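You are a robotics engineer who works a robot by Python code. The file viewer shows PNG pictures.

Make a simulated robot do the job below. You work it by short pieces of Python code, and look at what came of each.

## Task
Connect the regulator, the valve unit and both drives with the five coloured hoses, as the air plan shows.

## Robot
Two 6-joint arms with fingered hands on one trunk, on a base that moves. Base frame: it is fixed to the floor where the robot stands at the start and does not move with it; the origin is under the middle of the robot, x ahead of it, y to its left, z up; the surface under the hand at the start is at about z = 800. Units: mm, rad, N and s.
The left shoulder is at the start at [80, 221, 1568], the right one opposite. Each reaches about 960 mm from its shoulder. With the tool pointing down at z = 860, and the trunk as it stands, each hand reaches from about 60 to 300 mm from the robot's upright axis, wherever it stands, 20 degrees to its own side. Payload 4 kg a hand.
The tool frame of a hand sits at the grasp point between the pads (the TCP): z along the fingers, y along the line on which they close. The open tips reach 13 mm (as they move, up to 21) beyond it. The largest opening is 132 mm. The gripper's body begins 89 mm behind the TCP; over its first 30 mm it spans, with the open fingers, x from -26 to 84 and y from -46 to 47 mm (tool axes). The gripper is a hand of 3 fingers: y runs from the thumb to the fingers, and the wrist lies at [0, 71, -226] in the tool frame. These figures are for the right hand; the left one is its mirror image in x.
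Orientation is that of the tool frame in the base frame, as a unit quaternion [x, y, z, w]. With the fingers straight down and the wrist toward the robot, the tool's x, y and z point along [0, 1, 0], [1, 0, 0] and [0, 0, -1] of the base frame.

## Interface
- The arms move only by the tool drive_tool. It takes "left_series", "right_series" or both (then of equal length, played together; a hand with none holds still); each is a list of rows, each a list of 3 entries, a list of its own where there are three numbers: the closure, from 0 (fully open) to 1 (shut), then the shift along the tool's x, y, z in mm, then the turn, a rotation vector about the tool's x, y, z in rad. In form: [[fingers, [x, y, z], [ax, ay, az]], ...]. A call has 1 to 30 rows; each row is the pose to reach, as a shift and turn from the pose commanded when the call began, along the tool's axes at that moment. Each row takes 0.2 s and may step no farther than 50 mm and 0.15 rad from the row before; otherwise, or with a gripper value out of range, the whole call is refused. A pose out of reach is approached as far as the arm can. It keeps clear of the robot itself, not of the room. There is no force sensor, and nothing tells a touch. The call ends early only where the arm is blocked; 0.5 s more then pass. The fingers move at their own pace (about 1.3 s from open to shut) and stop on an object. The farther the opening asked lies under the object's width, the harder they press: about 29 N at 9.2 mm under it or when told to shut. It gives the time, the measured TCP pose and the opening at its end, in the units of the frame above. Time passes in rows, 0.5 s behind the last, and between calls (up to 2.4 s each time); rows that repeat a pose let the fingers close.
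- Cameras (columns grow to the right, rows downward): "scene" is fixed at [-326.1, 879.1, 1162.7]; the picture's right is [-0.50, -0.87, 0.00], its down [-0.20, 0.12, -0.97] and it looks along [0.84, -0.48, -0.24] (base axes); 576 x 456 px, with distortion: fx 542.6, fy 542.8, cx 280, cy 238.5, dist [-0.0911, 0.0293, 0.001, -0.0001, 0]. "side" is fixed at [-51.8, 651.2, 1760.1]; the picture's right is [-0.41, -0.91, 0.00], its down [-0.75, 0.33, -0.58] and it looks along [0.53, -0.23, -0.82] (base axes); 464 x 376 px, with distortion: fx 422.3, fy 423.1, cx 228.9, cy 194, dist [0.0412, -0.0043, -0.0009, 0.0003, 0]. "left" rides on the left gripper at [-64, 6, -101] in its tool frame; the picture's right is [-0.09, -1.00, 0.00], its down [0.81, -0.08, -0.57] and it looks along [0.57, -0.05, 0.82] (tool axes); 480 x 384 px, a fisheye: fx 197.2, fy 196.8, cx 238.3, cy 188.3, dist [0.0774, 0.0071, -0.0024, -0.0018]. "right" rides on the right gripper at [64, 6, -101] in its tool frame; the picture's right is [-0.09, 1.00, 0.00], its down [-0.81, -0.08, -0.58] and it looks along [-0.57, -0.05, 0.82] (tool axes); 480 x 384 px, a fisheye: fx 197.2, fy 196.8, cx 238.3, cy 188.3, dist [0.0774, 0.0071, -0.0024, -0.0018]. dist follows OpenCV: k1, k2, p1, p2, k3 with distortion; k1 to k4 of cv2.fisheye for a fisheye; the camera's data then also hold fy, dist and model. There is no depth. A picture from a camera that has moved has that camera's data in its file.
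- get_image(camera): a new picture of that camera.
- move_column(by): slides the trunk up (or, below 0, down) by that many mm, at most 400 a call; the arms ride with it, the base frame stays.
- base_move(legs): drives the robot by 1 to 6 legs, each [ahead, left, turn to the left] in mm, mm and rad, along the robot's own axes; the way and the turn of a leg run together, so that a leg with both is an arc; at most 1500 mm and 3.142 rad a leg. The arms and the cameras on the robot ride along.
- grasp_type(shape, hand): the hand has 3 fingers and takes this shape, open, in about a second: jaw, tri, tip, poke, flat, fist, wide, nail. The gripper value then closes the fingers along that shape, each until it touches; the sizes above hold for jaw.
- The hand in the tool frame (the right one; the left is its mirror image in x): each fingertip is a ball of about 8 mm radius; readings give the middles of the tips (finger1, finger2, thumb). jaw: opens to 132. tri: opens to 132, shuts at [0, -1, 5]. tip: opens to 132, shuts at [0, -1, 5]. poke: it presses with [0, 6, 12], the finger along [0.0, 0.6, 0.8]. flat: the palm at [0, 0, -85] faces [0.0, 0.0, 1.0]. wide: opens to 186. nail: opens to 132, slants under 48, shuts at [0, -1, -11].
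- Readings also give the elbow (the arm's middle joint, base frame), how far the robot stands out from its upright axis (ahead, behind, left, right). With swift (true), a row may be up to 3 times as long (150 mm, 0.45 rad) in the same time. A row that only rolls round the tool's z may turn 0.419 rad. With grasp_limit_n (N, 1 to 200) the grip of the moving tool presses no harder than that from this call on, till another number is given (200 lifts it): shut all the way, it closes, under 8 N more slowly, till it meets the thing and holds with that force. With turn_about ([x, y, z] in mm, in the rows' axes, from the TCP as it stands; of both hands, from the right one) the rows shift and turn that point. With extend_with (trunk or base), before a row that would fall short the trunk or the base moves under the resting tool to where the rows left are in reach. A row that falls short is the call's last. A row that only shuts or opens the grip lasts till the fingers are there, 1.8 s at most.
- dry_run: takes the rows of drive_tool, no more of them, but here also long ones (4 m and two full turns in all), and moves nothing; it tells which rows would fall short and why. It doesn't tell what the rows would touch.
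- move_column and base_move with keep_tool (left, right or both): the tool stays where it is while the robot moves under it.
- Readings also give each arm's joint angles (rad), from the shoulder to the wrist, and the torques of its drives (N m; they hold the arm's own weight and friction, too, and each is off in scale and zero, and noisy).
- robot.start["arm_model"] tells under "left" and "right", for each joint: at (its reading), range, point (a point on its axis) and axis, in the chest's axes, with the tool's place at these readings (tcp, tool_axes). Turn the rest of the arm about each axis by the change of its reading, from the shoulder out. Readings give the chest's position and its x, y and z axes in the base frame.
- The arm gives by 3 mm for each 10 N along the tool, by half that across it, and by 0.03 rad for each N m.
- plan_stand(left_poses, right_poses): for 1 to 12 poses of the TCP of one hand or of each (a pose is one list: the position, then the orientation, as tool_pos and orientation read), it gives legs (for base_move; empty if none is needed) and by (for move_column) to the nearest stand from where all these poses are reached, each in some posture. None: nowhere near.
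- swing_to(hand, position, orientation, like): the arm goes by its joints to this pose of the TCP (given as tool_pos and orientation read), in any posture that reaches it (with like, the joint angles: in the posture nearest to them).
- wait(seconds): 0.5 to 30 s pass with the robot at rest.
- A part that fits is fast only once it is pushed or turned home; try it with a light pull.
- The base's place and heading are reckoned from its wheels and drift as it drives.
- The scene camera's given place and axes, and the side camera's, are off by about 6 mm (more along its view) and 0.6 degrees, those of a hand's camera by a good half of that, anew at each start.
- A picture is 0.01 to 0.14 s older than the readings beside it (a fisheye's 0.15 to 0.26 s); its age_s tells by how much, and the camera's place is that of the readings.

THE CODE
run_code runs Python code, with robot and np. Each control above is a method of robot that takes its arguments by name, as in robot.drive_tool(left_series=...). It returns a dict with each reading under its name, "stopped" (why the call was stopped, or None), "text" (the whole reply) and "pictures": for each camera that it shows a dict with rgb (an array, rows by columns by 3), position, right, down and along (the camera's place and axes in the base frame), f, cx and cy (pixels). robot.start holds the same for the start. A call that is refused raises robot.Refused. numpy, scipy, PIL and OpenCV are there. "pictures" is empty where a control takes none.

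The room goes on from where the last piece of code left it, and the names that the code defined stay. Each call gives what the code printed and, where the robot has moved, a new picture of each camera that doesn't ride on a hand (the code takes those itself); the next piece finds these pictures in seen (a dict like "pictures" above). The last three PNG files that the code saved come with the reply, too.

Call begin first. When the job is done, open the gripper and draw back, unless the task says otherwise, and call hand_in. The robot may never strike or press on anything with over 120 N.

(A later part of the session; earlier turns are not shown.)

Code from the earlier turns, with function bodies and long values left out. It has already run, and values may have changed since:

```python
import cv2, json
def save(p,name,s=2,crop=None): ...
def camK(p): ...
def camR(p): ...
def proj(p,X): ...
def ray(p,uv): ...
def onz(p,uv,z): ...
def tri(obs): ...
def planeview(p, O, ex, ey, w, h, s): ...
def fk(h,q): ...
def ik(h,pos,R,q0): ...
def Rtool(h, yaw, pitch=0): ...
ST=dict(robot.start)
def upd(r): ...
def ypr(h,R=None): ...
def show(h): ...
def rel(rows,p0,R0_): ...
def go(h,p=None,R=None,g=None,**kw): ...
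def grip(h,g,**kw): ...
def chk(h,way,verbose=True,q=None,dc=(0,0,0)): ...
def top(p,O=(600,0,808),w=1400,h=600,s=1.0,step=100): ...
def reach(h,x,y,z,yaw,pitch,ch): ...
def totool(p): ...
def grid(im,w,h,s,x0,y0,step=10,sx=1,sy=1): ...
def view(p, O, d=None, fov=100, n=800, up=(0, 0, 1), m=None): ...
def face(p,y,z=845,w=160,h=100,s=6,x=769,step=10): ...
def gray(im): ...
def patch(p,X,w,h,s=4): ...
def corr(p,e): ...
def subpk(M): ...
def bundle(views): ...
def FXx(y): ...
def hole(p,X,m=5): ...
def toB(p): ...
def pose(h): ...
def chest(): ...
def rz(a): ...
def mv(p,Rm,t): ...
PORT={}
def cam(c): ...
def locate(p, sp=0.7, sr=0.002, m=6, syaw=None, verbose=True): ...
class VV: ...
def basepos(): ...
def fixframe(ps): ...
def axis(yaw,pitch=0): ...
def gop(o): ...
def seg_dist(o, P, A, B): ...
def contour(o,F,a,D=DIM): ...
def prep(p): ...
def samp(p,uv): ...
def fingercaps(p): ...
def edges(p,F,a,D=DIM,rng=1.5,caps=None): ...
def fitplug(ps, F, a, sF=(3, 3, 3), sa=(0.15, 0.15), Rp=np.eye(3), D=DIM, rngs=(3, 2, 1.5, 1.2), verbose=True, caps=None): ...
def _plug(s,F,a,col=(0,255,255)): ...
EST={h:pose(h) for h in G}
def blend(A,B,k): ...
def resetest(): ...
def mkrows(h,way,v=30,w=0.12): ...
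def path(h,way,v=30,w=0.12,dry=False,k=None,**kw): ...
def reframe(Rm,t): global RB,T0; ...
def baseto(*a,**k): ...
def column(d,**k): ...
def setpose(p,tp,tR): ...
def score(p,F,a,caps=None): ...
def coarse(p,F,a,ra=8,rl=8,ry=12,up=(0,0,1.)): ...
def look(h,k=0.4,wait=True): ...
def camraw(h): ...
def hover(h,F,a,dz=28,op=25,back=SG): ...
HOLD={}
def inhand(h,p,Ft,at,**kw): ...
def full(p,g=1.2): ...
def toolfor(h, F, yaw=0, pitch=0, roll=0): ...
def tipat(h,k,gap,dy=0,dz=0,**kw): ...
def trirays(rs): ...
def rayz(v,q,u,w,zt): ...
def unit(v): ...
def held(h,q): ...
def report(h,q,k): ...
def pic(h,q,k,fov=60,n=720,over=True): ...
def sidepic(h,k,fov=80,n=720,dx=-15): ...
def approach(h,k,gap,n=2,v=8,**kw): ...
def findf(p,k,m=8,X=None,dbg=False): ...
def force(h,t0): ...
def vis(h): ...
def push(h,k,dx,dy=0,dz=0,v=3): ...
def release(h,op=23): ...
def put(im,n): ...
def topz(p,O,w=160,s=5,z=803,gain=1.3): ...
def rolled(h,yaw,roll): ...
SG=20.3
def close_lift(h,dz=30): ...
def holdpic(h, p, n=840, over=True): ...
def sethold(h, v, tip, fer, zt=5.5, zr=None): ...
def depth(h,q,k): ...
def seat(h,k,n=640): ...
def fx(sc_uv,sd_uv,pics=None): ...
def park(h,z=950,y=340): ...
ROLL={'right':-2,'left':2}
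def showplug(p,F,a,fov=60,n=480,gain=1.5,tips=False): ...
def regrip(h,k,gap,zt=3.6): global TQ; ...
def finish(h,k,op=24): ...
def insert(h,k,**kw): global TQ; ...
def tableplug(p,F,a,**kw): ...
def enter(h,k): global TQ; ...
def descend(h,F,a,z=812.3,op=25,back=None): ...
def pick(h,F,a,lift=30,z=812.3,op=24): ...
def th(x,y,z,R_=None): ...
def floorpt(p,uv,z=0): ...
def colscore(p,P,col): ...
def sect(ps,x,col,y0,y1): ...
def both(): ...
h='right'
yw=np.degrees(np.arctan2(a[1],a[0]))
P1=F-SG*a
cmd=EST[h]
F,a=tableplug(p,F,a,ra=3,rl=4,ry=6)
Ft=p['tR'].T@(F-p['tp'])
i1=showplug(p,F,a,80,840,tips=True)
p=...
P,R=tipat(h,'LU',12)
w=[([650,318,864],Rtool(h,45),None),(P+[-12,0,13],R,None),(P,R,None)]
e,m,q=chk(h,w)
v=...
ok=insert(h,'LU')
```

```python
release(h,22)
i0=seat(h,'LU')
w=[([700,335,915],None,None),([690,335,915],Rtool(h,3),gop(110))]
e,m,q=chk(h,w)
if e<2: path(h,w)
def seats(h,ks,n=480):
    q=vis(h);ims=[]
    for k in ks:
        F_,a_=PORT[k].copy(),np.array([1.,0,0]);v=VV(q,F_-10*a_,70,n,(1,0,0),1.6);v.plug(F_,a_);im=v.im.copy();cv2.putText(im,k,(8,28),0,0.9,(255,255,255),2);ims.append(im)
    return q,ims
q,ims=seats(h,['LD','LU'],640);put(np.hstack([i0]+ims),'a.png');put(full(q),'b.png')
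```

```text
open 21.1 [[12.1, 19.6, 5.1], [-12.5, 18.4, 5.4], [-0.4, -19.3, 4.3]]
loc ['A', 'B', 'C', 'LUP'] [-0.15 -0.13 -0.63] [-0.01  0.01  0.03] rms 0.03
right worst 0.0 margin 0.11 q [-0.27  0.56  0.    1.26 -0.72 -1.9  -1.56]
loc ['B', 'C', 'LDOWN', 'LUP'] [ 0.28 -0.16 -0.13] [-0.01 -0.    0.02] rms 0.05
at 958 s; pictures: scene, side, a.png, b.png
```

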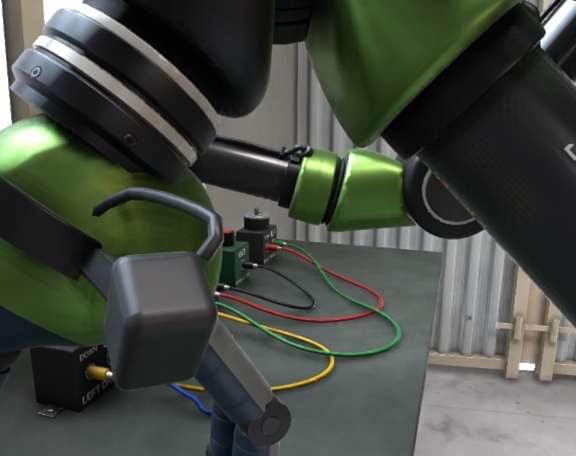

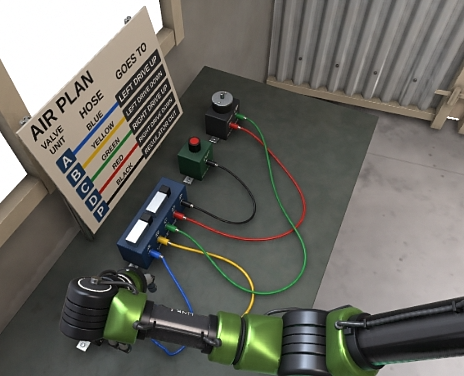

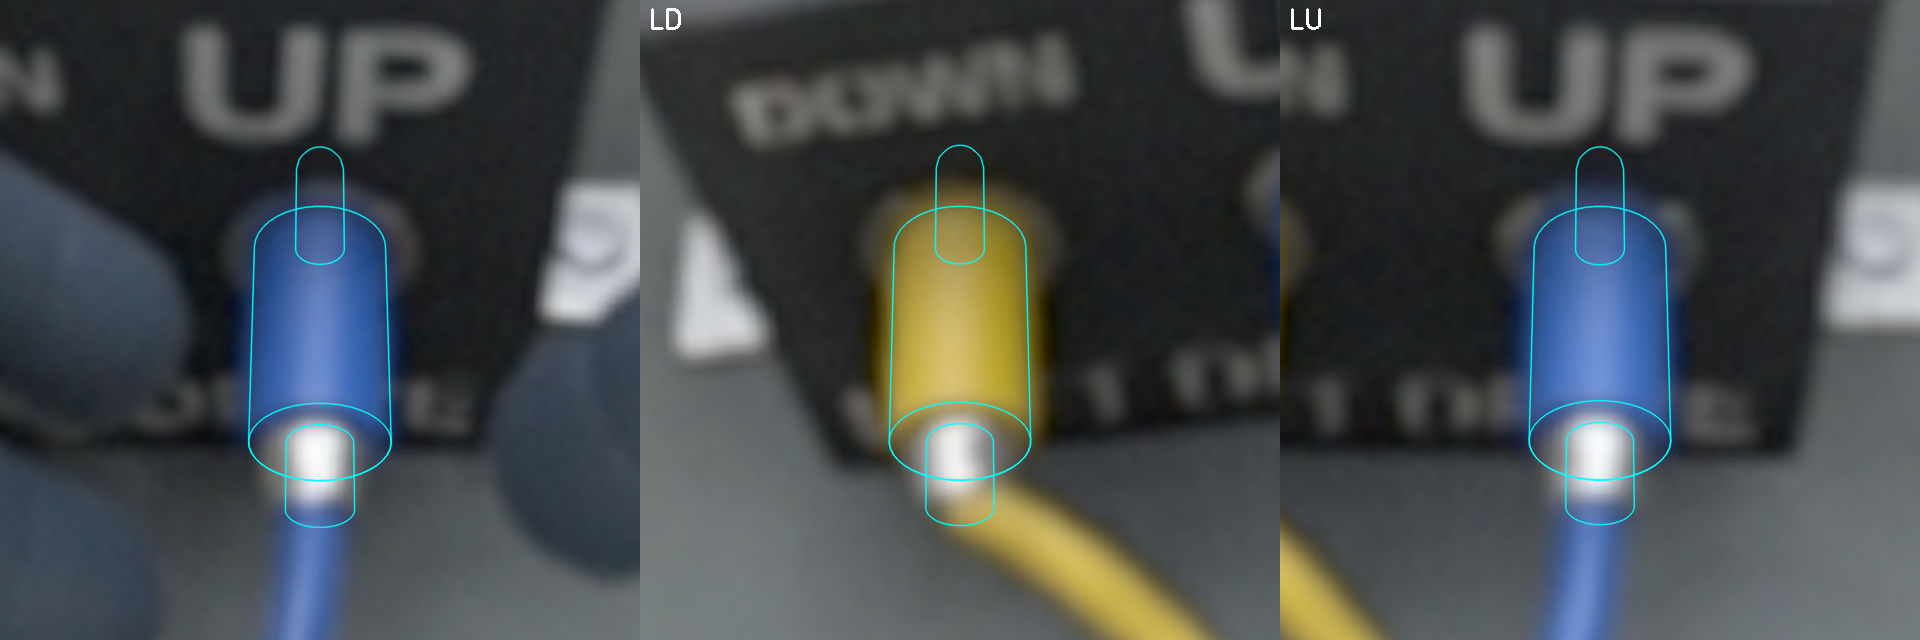

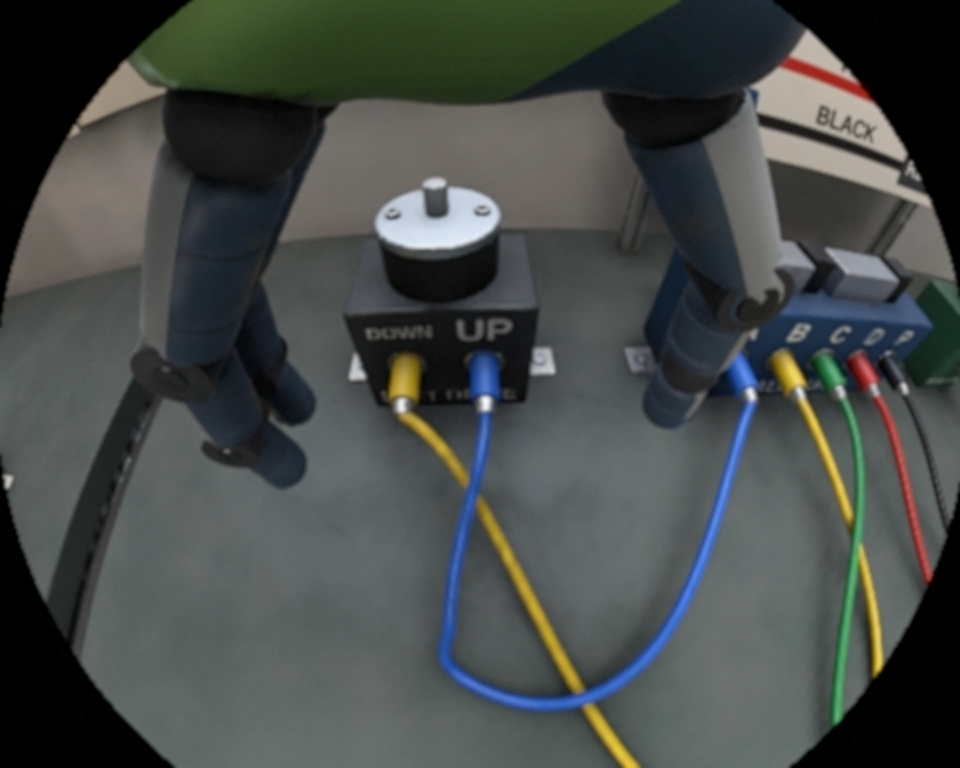

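```python
w=[([600,345,900],Rtool(h,5),gop(110))]
e,m,q=chk(h,w);path(h,w);p1=vis(h)
w=[([590,280,895],Rtool(h,5),None)]
e,m,q=chk(h,w);path(h,w);p2=vis(h)
put(np.hstack([topz(p1,(620,310),220,4,815),topz(p2,(620,310),220,4,815)]),'a.png');put(np.hstack([full(p1),full(p2)]),'b.png')
for x in range(560,730,10): print('blue',np.array(sect([p1,p2],x,'b',285,380)))
```

```text
right worst 0.0 margin 0.01 q [-0.35  0.31  0.    1.6  -0.75 -1.99 -1.61]
loc ['LDOWN', 'LUP'] [-0.21 -0.36 -0.23] [ 0.    0.01 -0.01] rms 0.03
right worst 0.0 margin 0.05 q [-0.22  0.24  0.    1.69 -0.75 -1.92 -1.71]
loc ['A', 'LDOWN', 'LUP'] [ 1.06 -0.4  -0.35] [-0.01  0.   -0.  ] rms 0.05
blue [560. 285. 800.   0.]
blue [570. 285. 800.   0.]
blue [580.   314.   855.     1.07]
blue [590.   302.   822.     1.26]
blue [600.   285.   803.     1.09]
blue [610.   347.   800.     0.98]
blue [620.   356.   805.     1.02]
blue [630.  353.  818.    0.7]
blue [640.   351.   824.     1.11]
blue [650.   350.   827.     1.19]
blue [660.   349.   828.     1.03]
blue [670.   346.   833.     0.96]
blue [680.   344.   834.     0.78]
blue [690.  340.  840.    0.7]
blue [700.   337.   843.     0.69]
blue [710.  335.  845.    0.8]
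blue [720.   333.   846.     1.01]
at 961 s; pictures: scene, side, a.png, b.png
```

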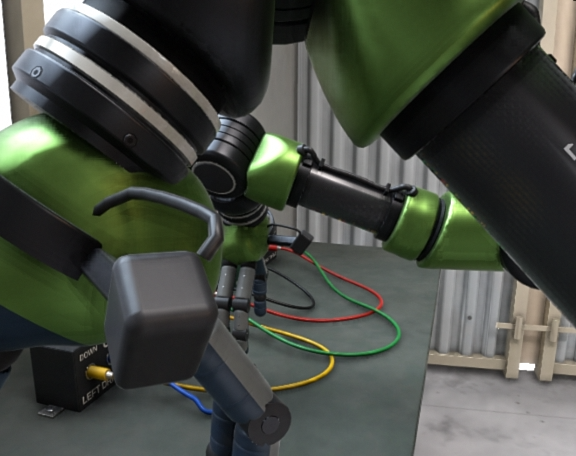

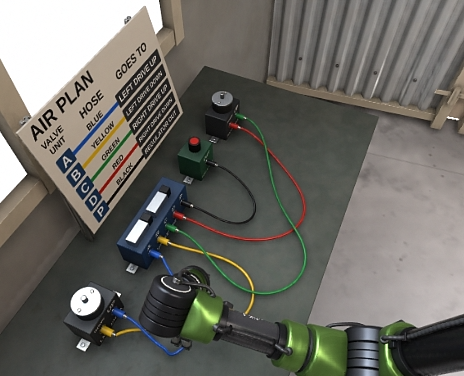

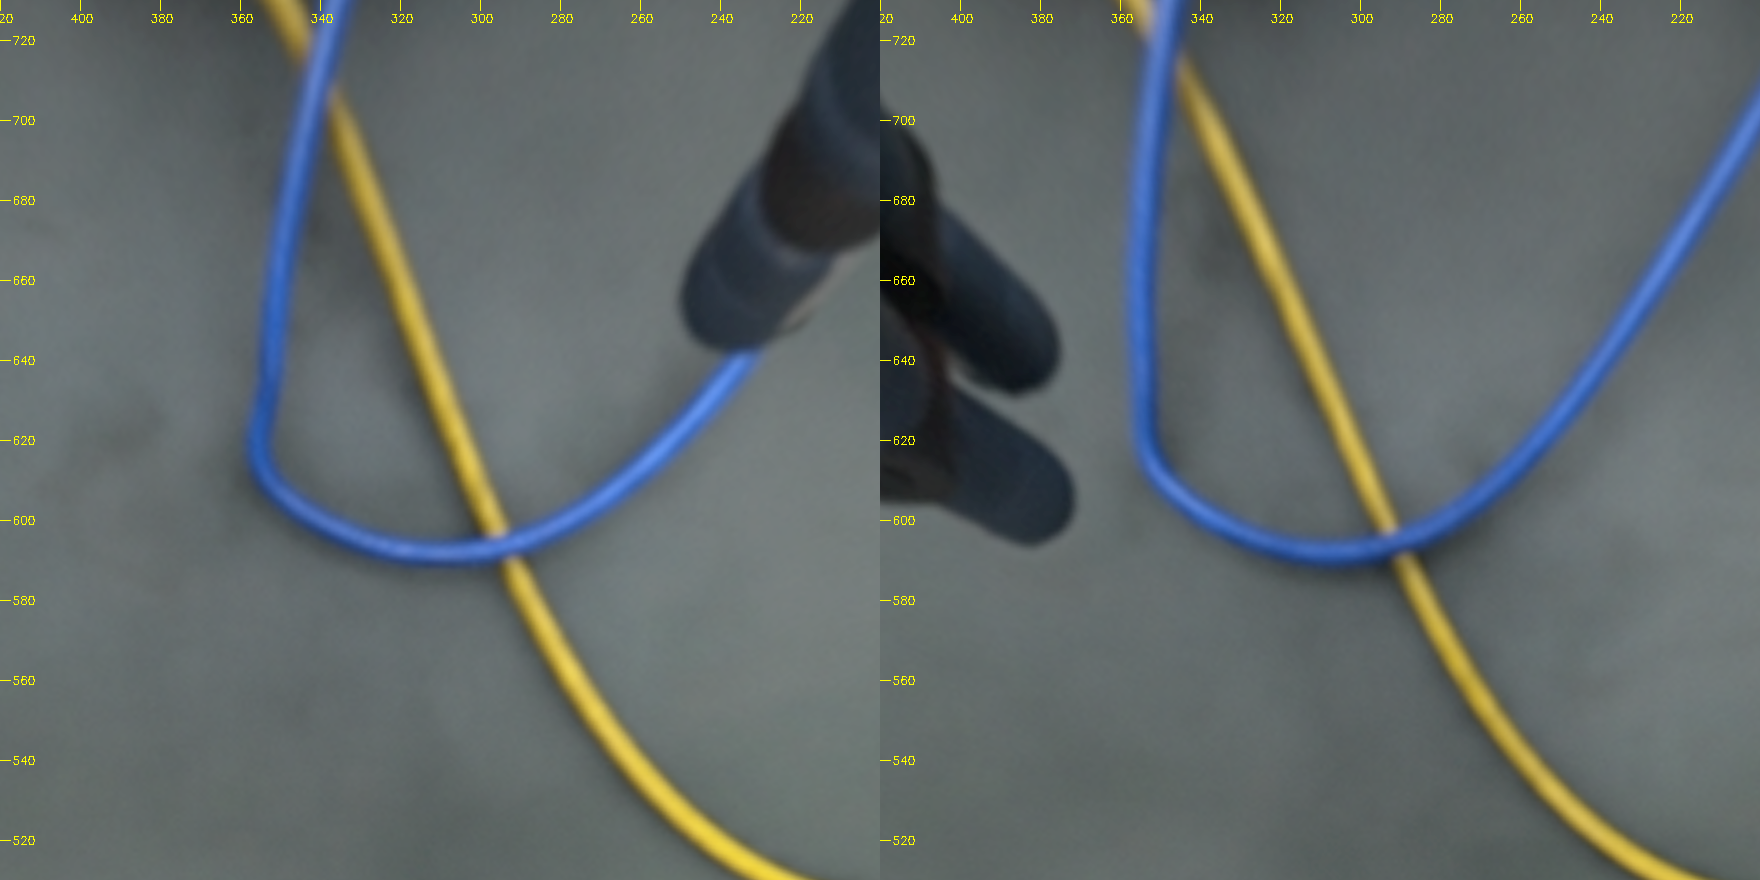

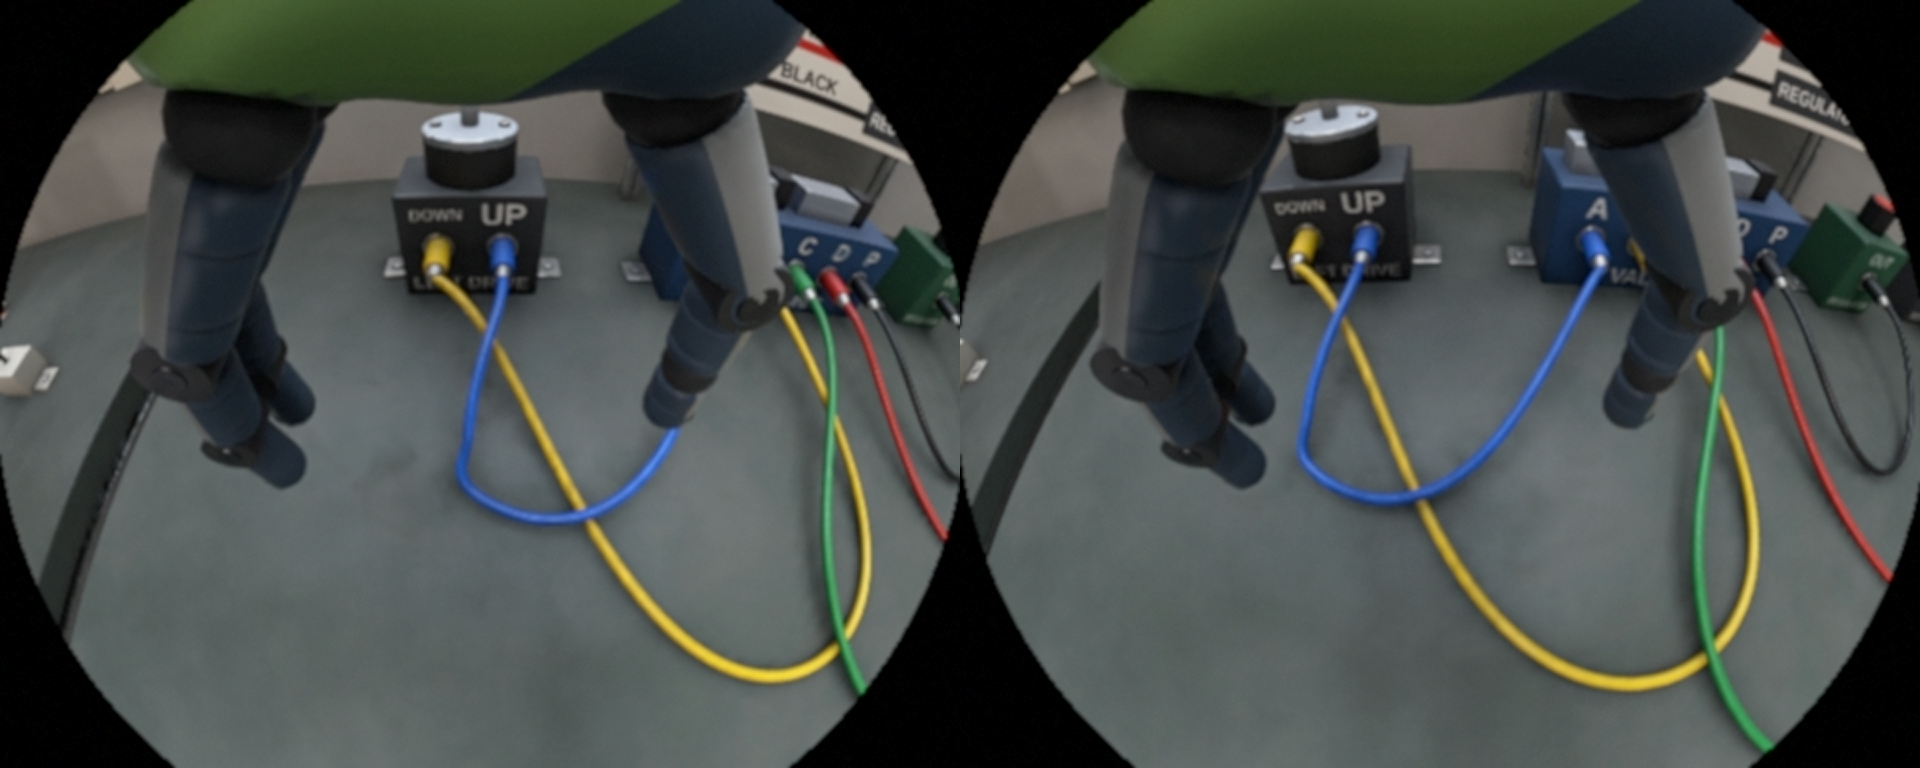

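```python
allims=ims[:] if False else []
w=[([660,260,925],Rtool(h,0),gop(125))]
e,m,q=chk(h,w);path(h,w)
baseto(60,340);upd(robot.wait(seconds=0.7));r=fixframe([cam(h)])
w=[([680,133,915],Rtool(h,0),None)];e,m,q=chk(h,w)
if e<2: path(h,w)
q,i1=seats(h,['A','B','C']);f1=full(q)
w=[([680,40,915],Rtool(h,0),None)];e,m,q=chk(h,w)
if e<2: path(h,w)
q,i2=seats(h,['D','P'])
go(h,[660,40,935])
baseto(60,160);upd(robot.wait(seconds=0.7));r=fixframe([cam(h)])
w=[([680,-136,920],Rtool(h,0),None)];e,m,q=chk(h,w)
if e<2: path(h,w)
q,i3=seats(h,['REG']);f2=full(q)
go(h,[660,-136,935])
baseto(60,-20);upd(robot.wait(seconds=0.7));r=fixframe([cam(h)])
w=[([680,-316,915],Rtool(h,0),None)];e,m,q=chk(h,w)
if e<2: path(h,w)
q,i4=seats(h,['RD','RU']);f3=full(q)
I=i1+i2+i3+i4
put(np.vstack([np.hstack(I[:4]),np.hstack(I[4:])]),'a.png');put(np.hstack([f1,f2,f3]),'b.png')
```

```text
right worst 0.0 margin 0.08 q [-0.15  0.45  0.    1.47 -0.75 -1.93 -1.69]
base (array([ 60.15, 332.79]), np.float64(-0.00629577796013403)) 964.5
loc ['A', 'B', 'C', 'D', 'P'] [ 1.66  1.98 -0.17] [0.05 0.01 0.04] rms 0.05
frame shift [1.51 1.55] 0.043800487221168014 5
right worst 0.0 margin 0.11 q [-0.16  0.49  0.    1.37 -0.73 -1.89 -1.64]
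loc ['A', 'B', 'C', 'D', 'P', 'LDOWN'] [-0.74 -0.29  0.83] [ 0.02 -0.01  0.02] rms 0.08
right worst 0.0 margin 0.16 q [ 0.01  0.46  0.    1.42 -0.72 -1.8  -1.78]
loc ['B', 'C', 'D', 'P'] [ 0.26 -0.17 -0.17] [ 0.02  0.   -0.02] rms 0.07
base (array([ 60.02, 164.21]), np.float64(0.0004686847558529328)) 971.1
loc ['OUT'] [2.67 1.36 0.02] [ 0.   -0.    0.02] rms 0.0
too few
right worst 0.0 margin 0.2 q [ 0.02  0.46  0.    1.42 -0.72 -1.8  -1.79]
loc ['C', 'OUT'] [0.4  1.82 0.98] [-0.03 -0.03  0.11] rms 0.1
base (array([ 62.66, -18.8 ]), np.float64(-0.007531315244146963)) 976.1
loc ['RDOWN', 'RUP'] [4.09 1.83 0.04] [-0.01 -0.01  0.39] rms 0.04
frame shift [2.91 0.1 ] 0.23376149598158888 2
right worst 0.0 margin 0.21 q [ 0.01  0.46  0.    1.42 -0.72 -1.8  -1.78]
loc ['RDOWN', 'RUP'] [-0.47 -0.11  0.09] [-0.01  0.    0.01] rms 0.09
at 978 s; pictures: scene, side, a.png, b.png
```

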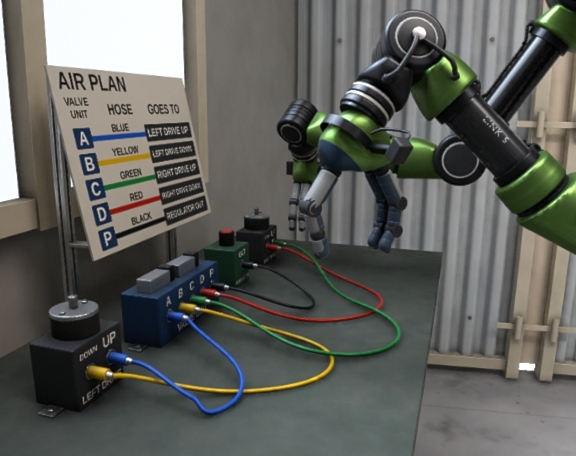

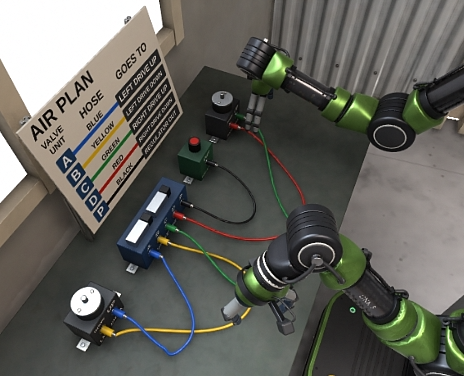

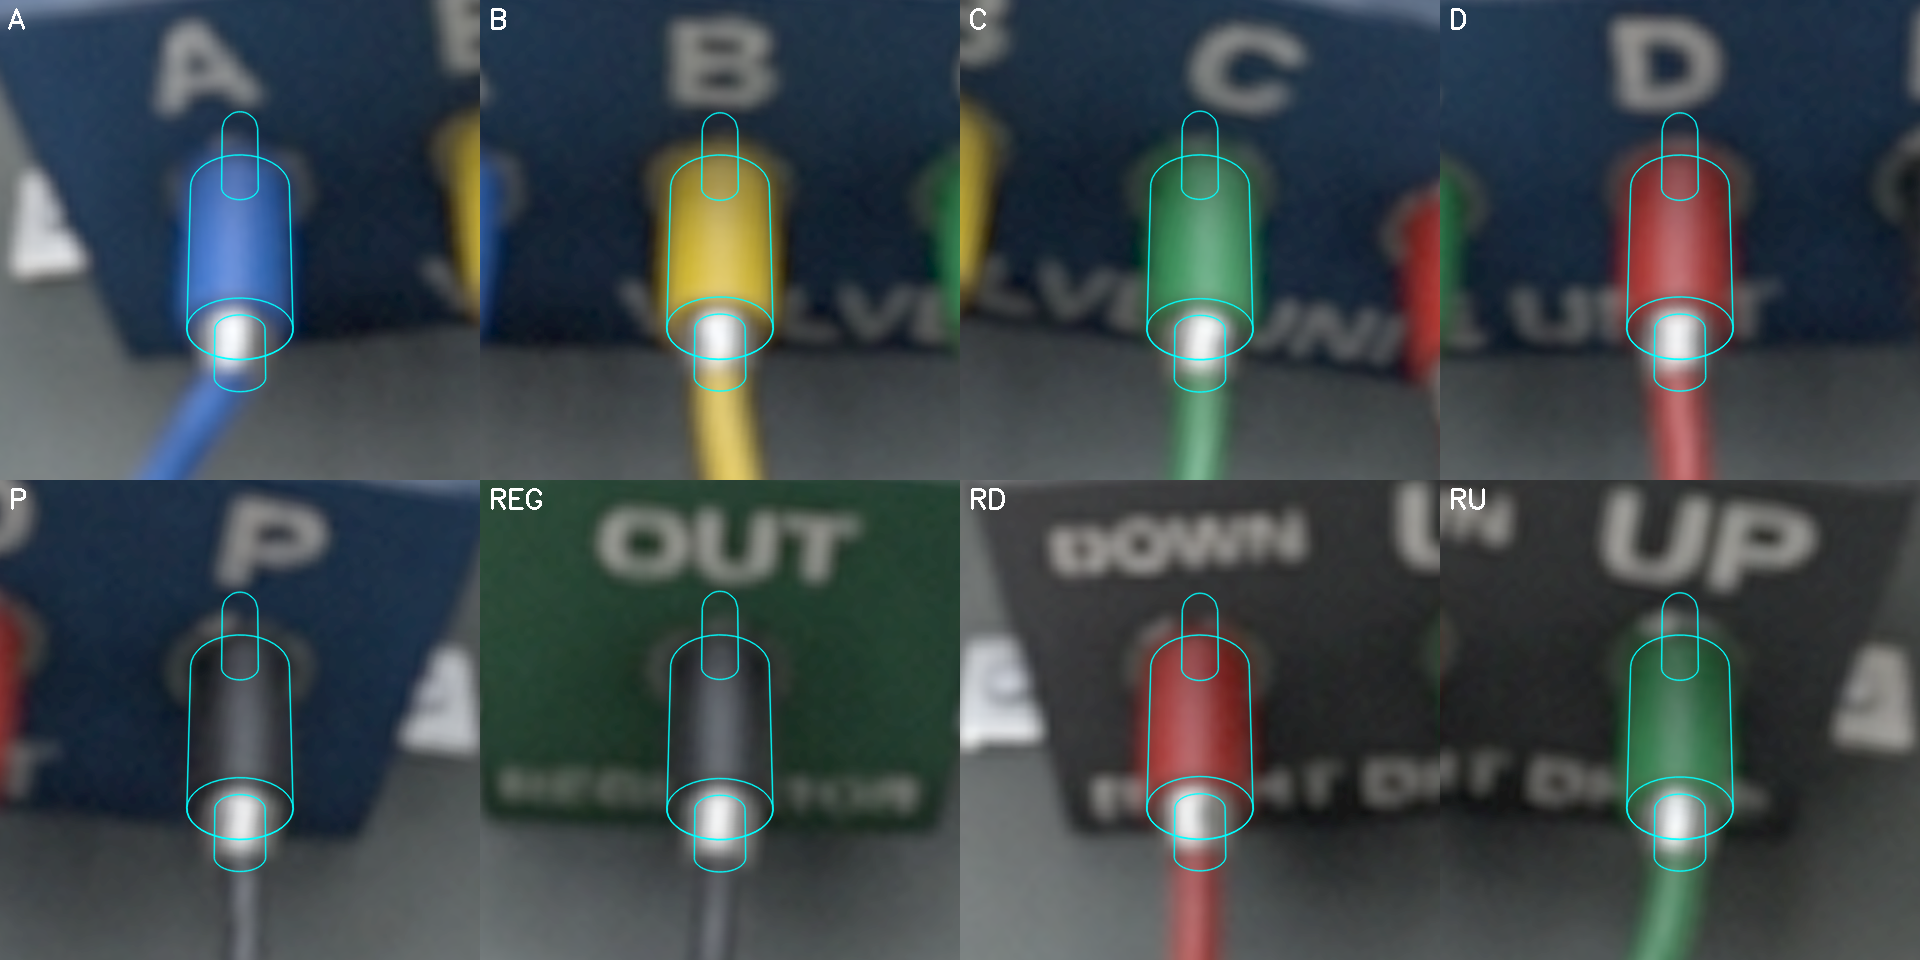

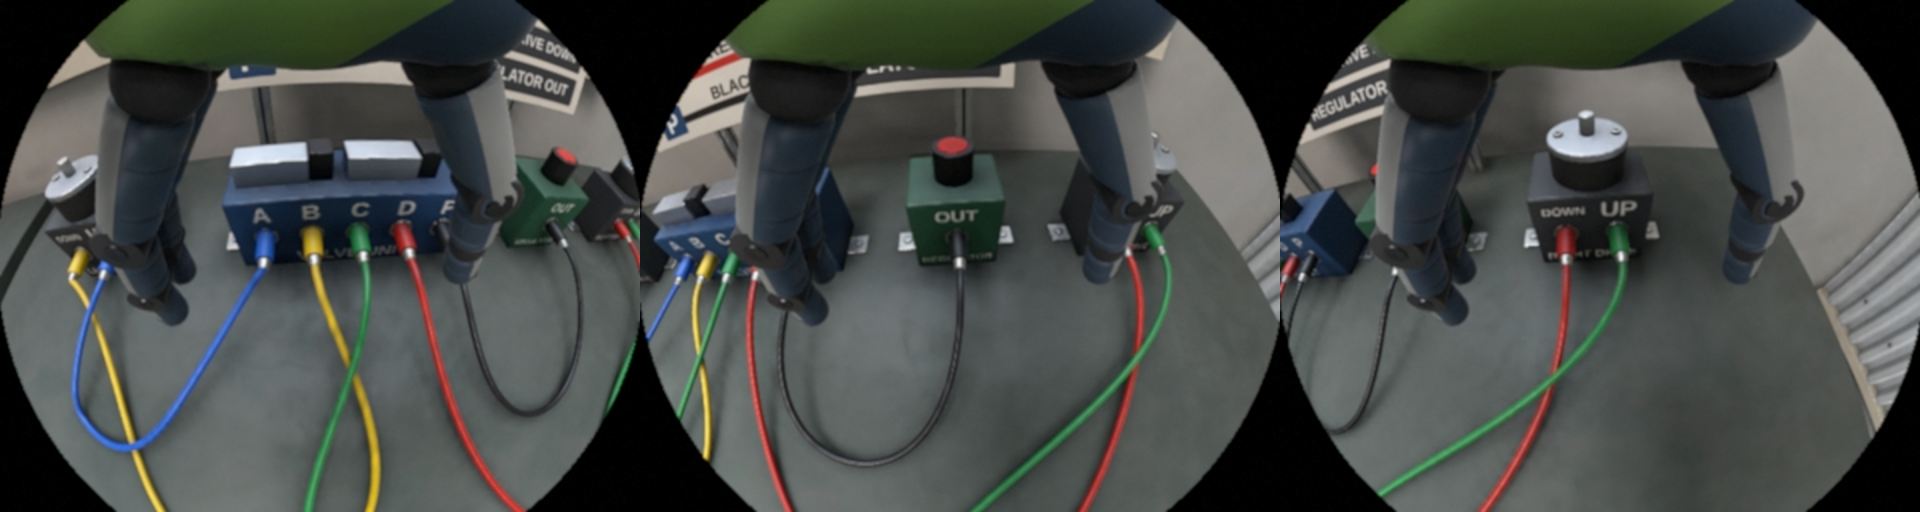

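```python
park('right',z=1010,y=300)
grip('right',0.0);grip('left',0.0)
baseto(-40,-20);upd(robot.wait(seconds=3));show('left');show('right')
put(np.hstack([cv2.resize(cam('scene')['rgb'],(948,750),interpolation=cv2.INTER_CUBIC),cv2.resize(cam('side')['rgb'],(926,750),interpolation=cv2.INTER_CUBIC)]),'c.png')
```

```text
right worst 0.0 margin 0.11 q [ 0.11 -0.08  0.    2.46 -0.43 -1.78 -2.68]
base (array([-42.01, -19.5 ]), np.float64(0.0025485925251191865)) 985.0
left t 988.0 pos [ 357.23  260.73 1010.  ] ypr [-45.06   0.12  -0.11] open 131.2 q [ 0.04 -0.1   0.    2.46 -0.46 -1.78 -2.63]
right t 988.0 pos [ 358.04 -322.22 1009.  ] ypr [44.92 -0.    0.  ] open 132.0 q [ 0.11 -0.1   0.    2.45 -0.42 -1.75 -2.67]
at 988 s; pictures: scene, side, c.png
```

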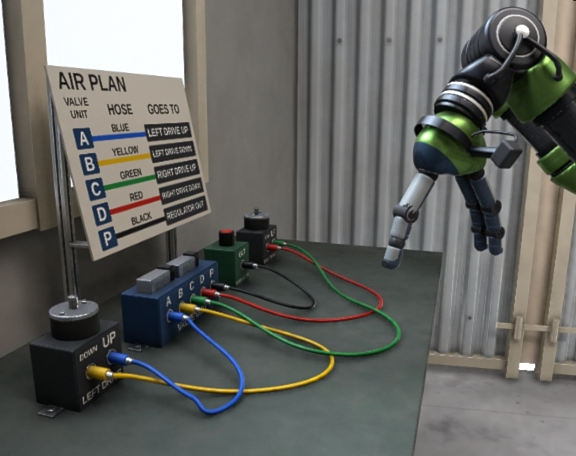

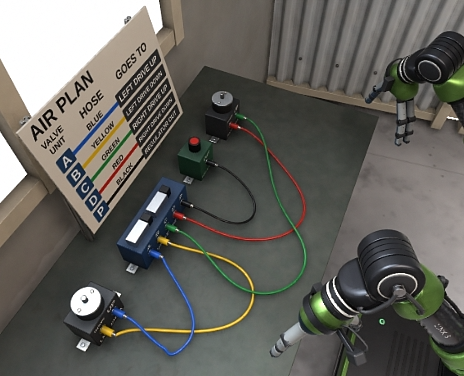

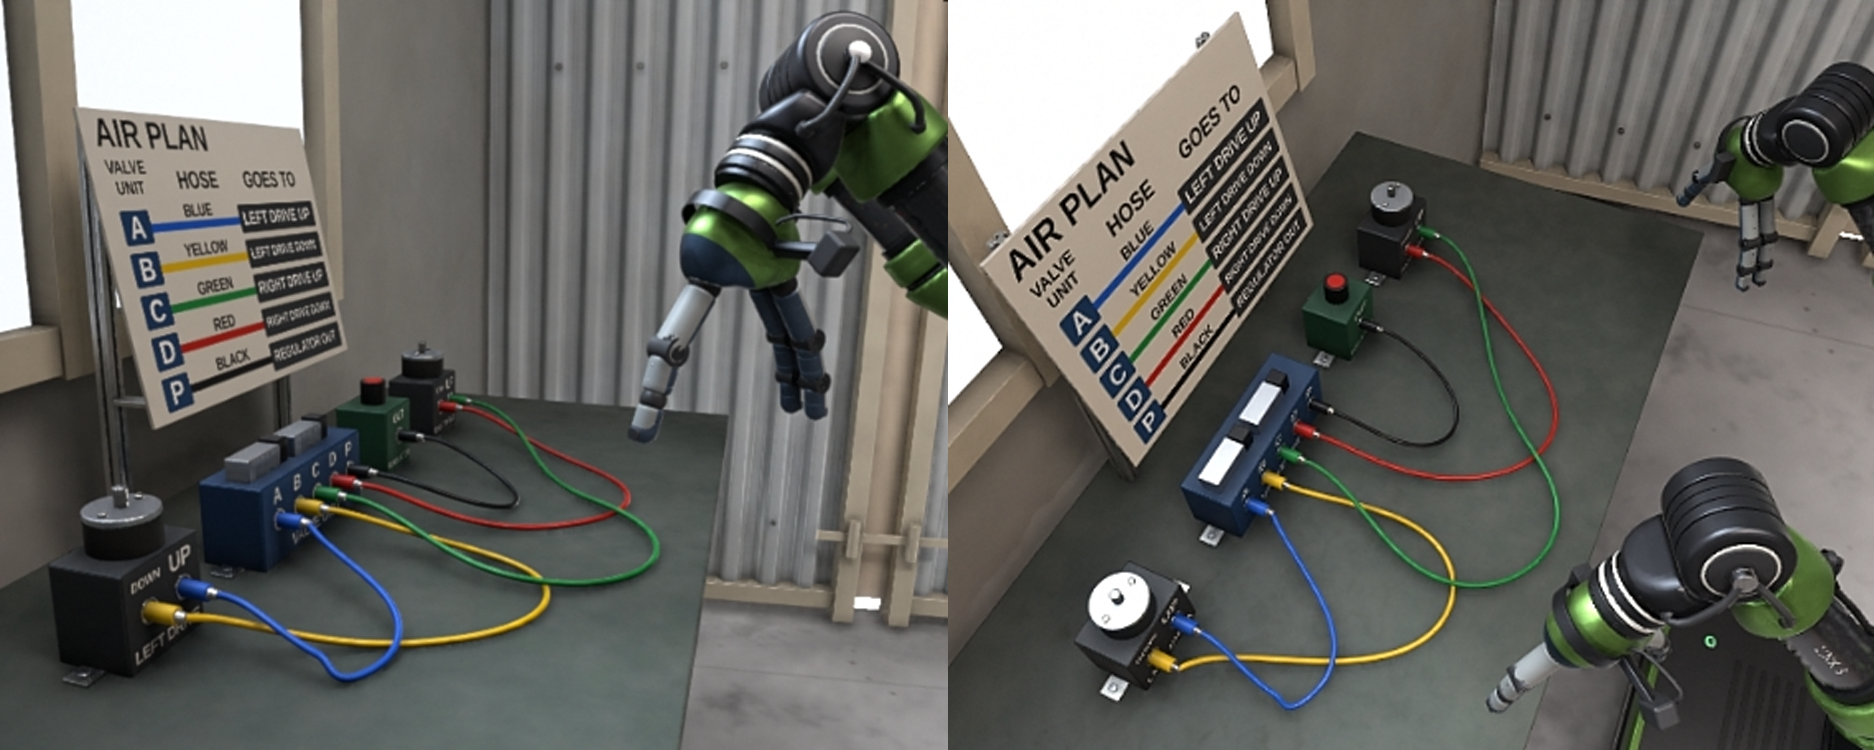

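Request:
hand_in()

```text
Handed in.
```

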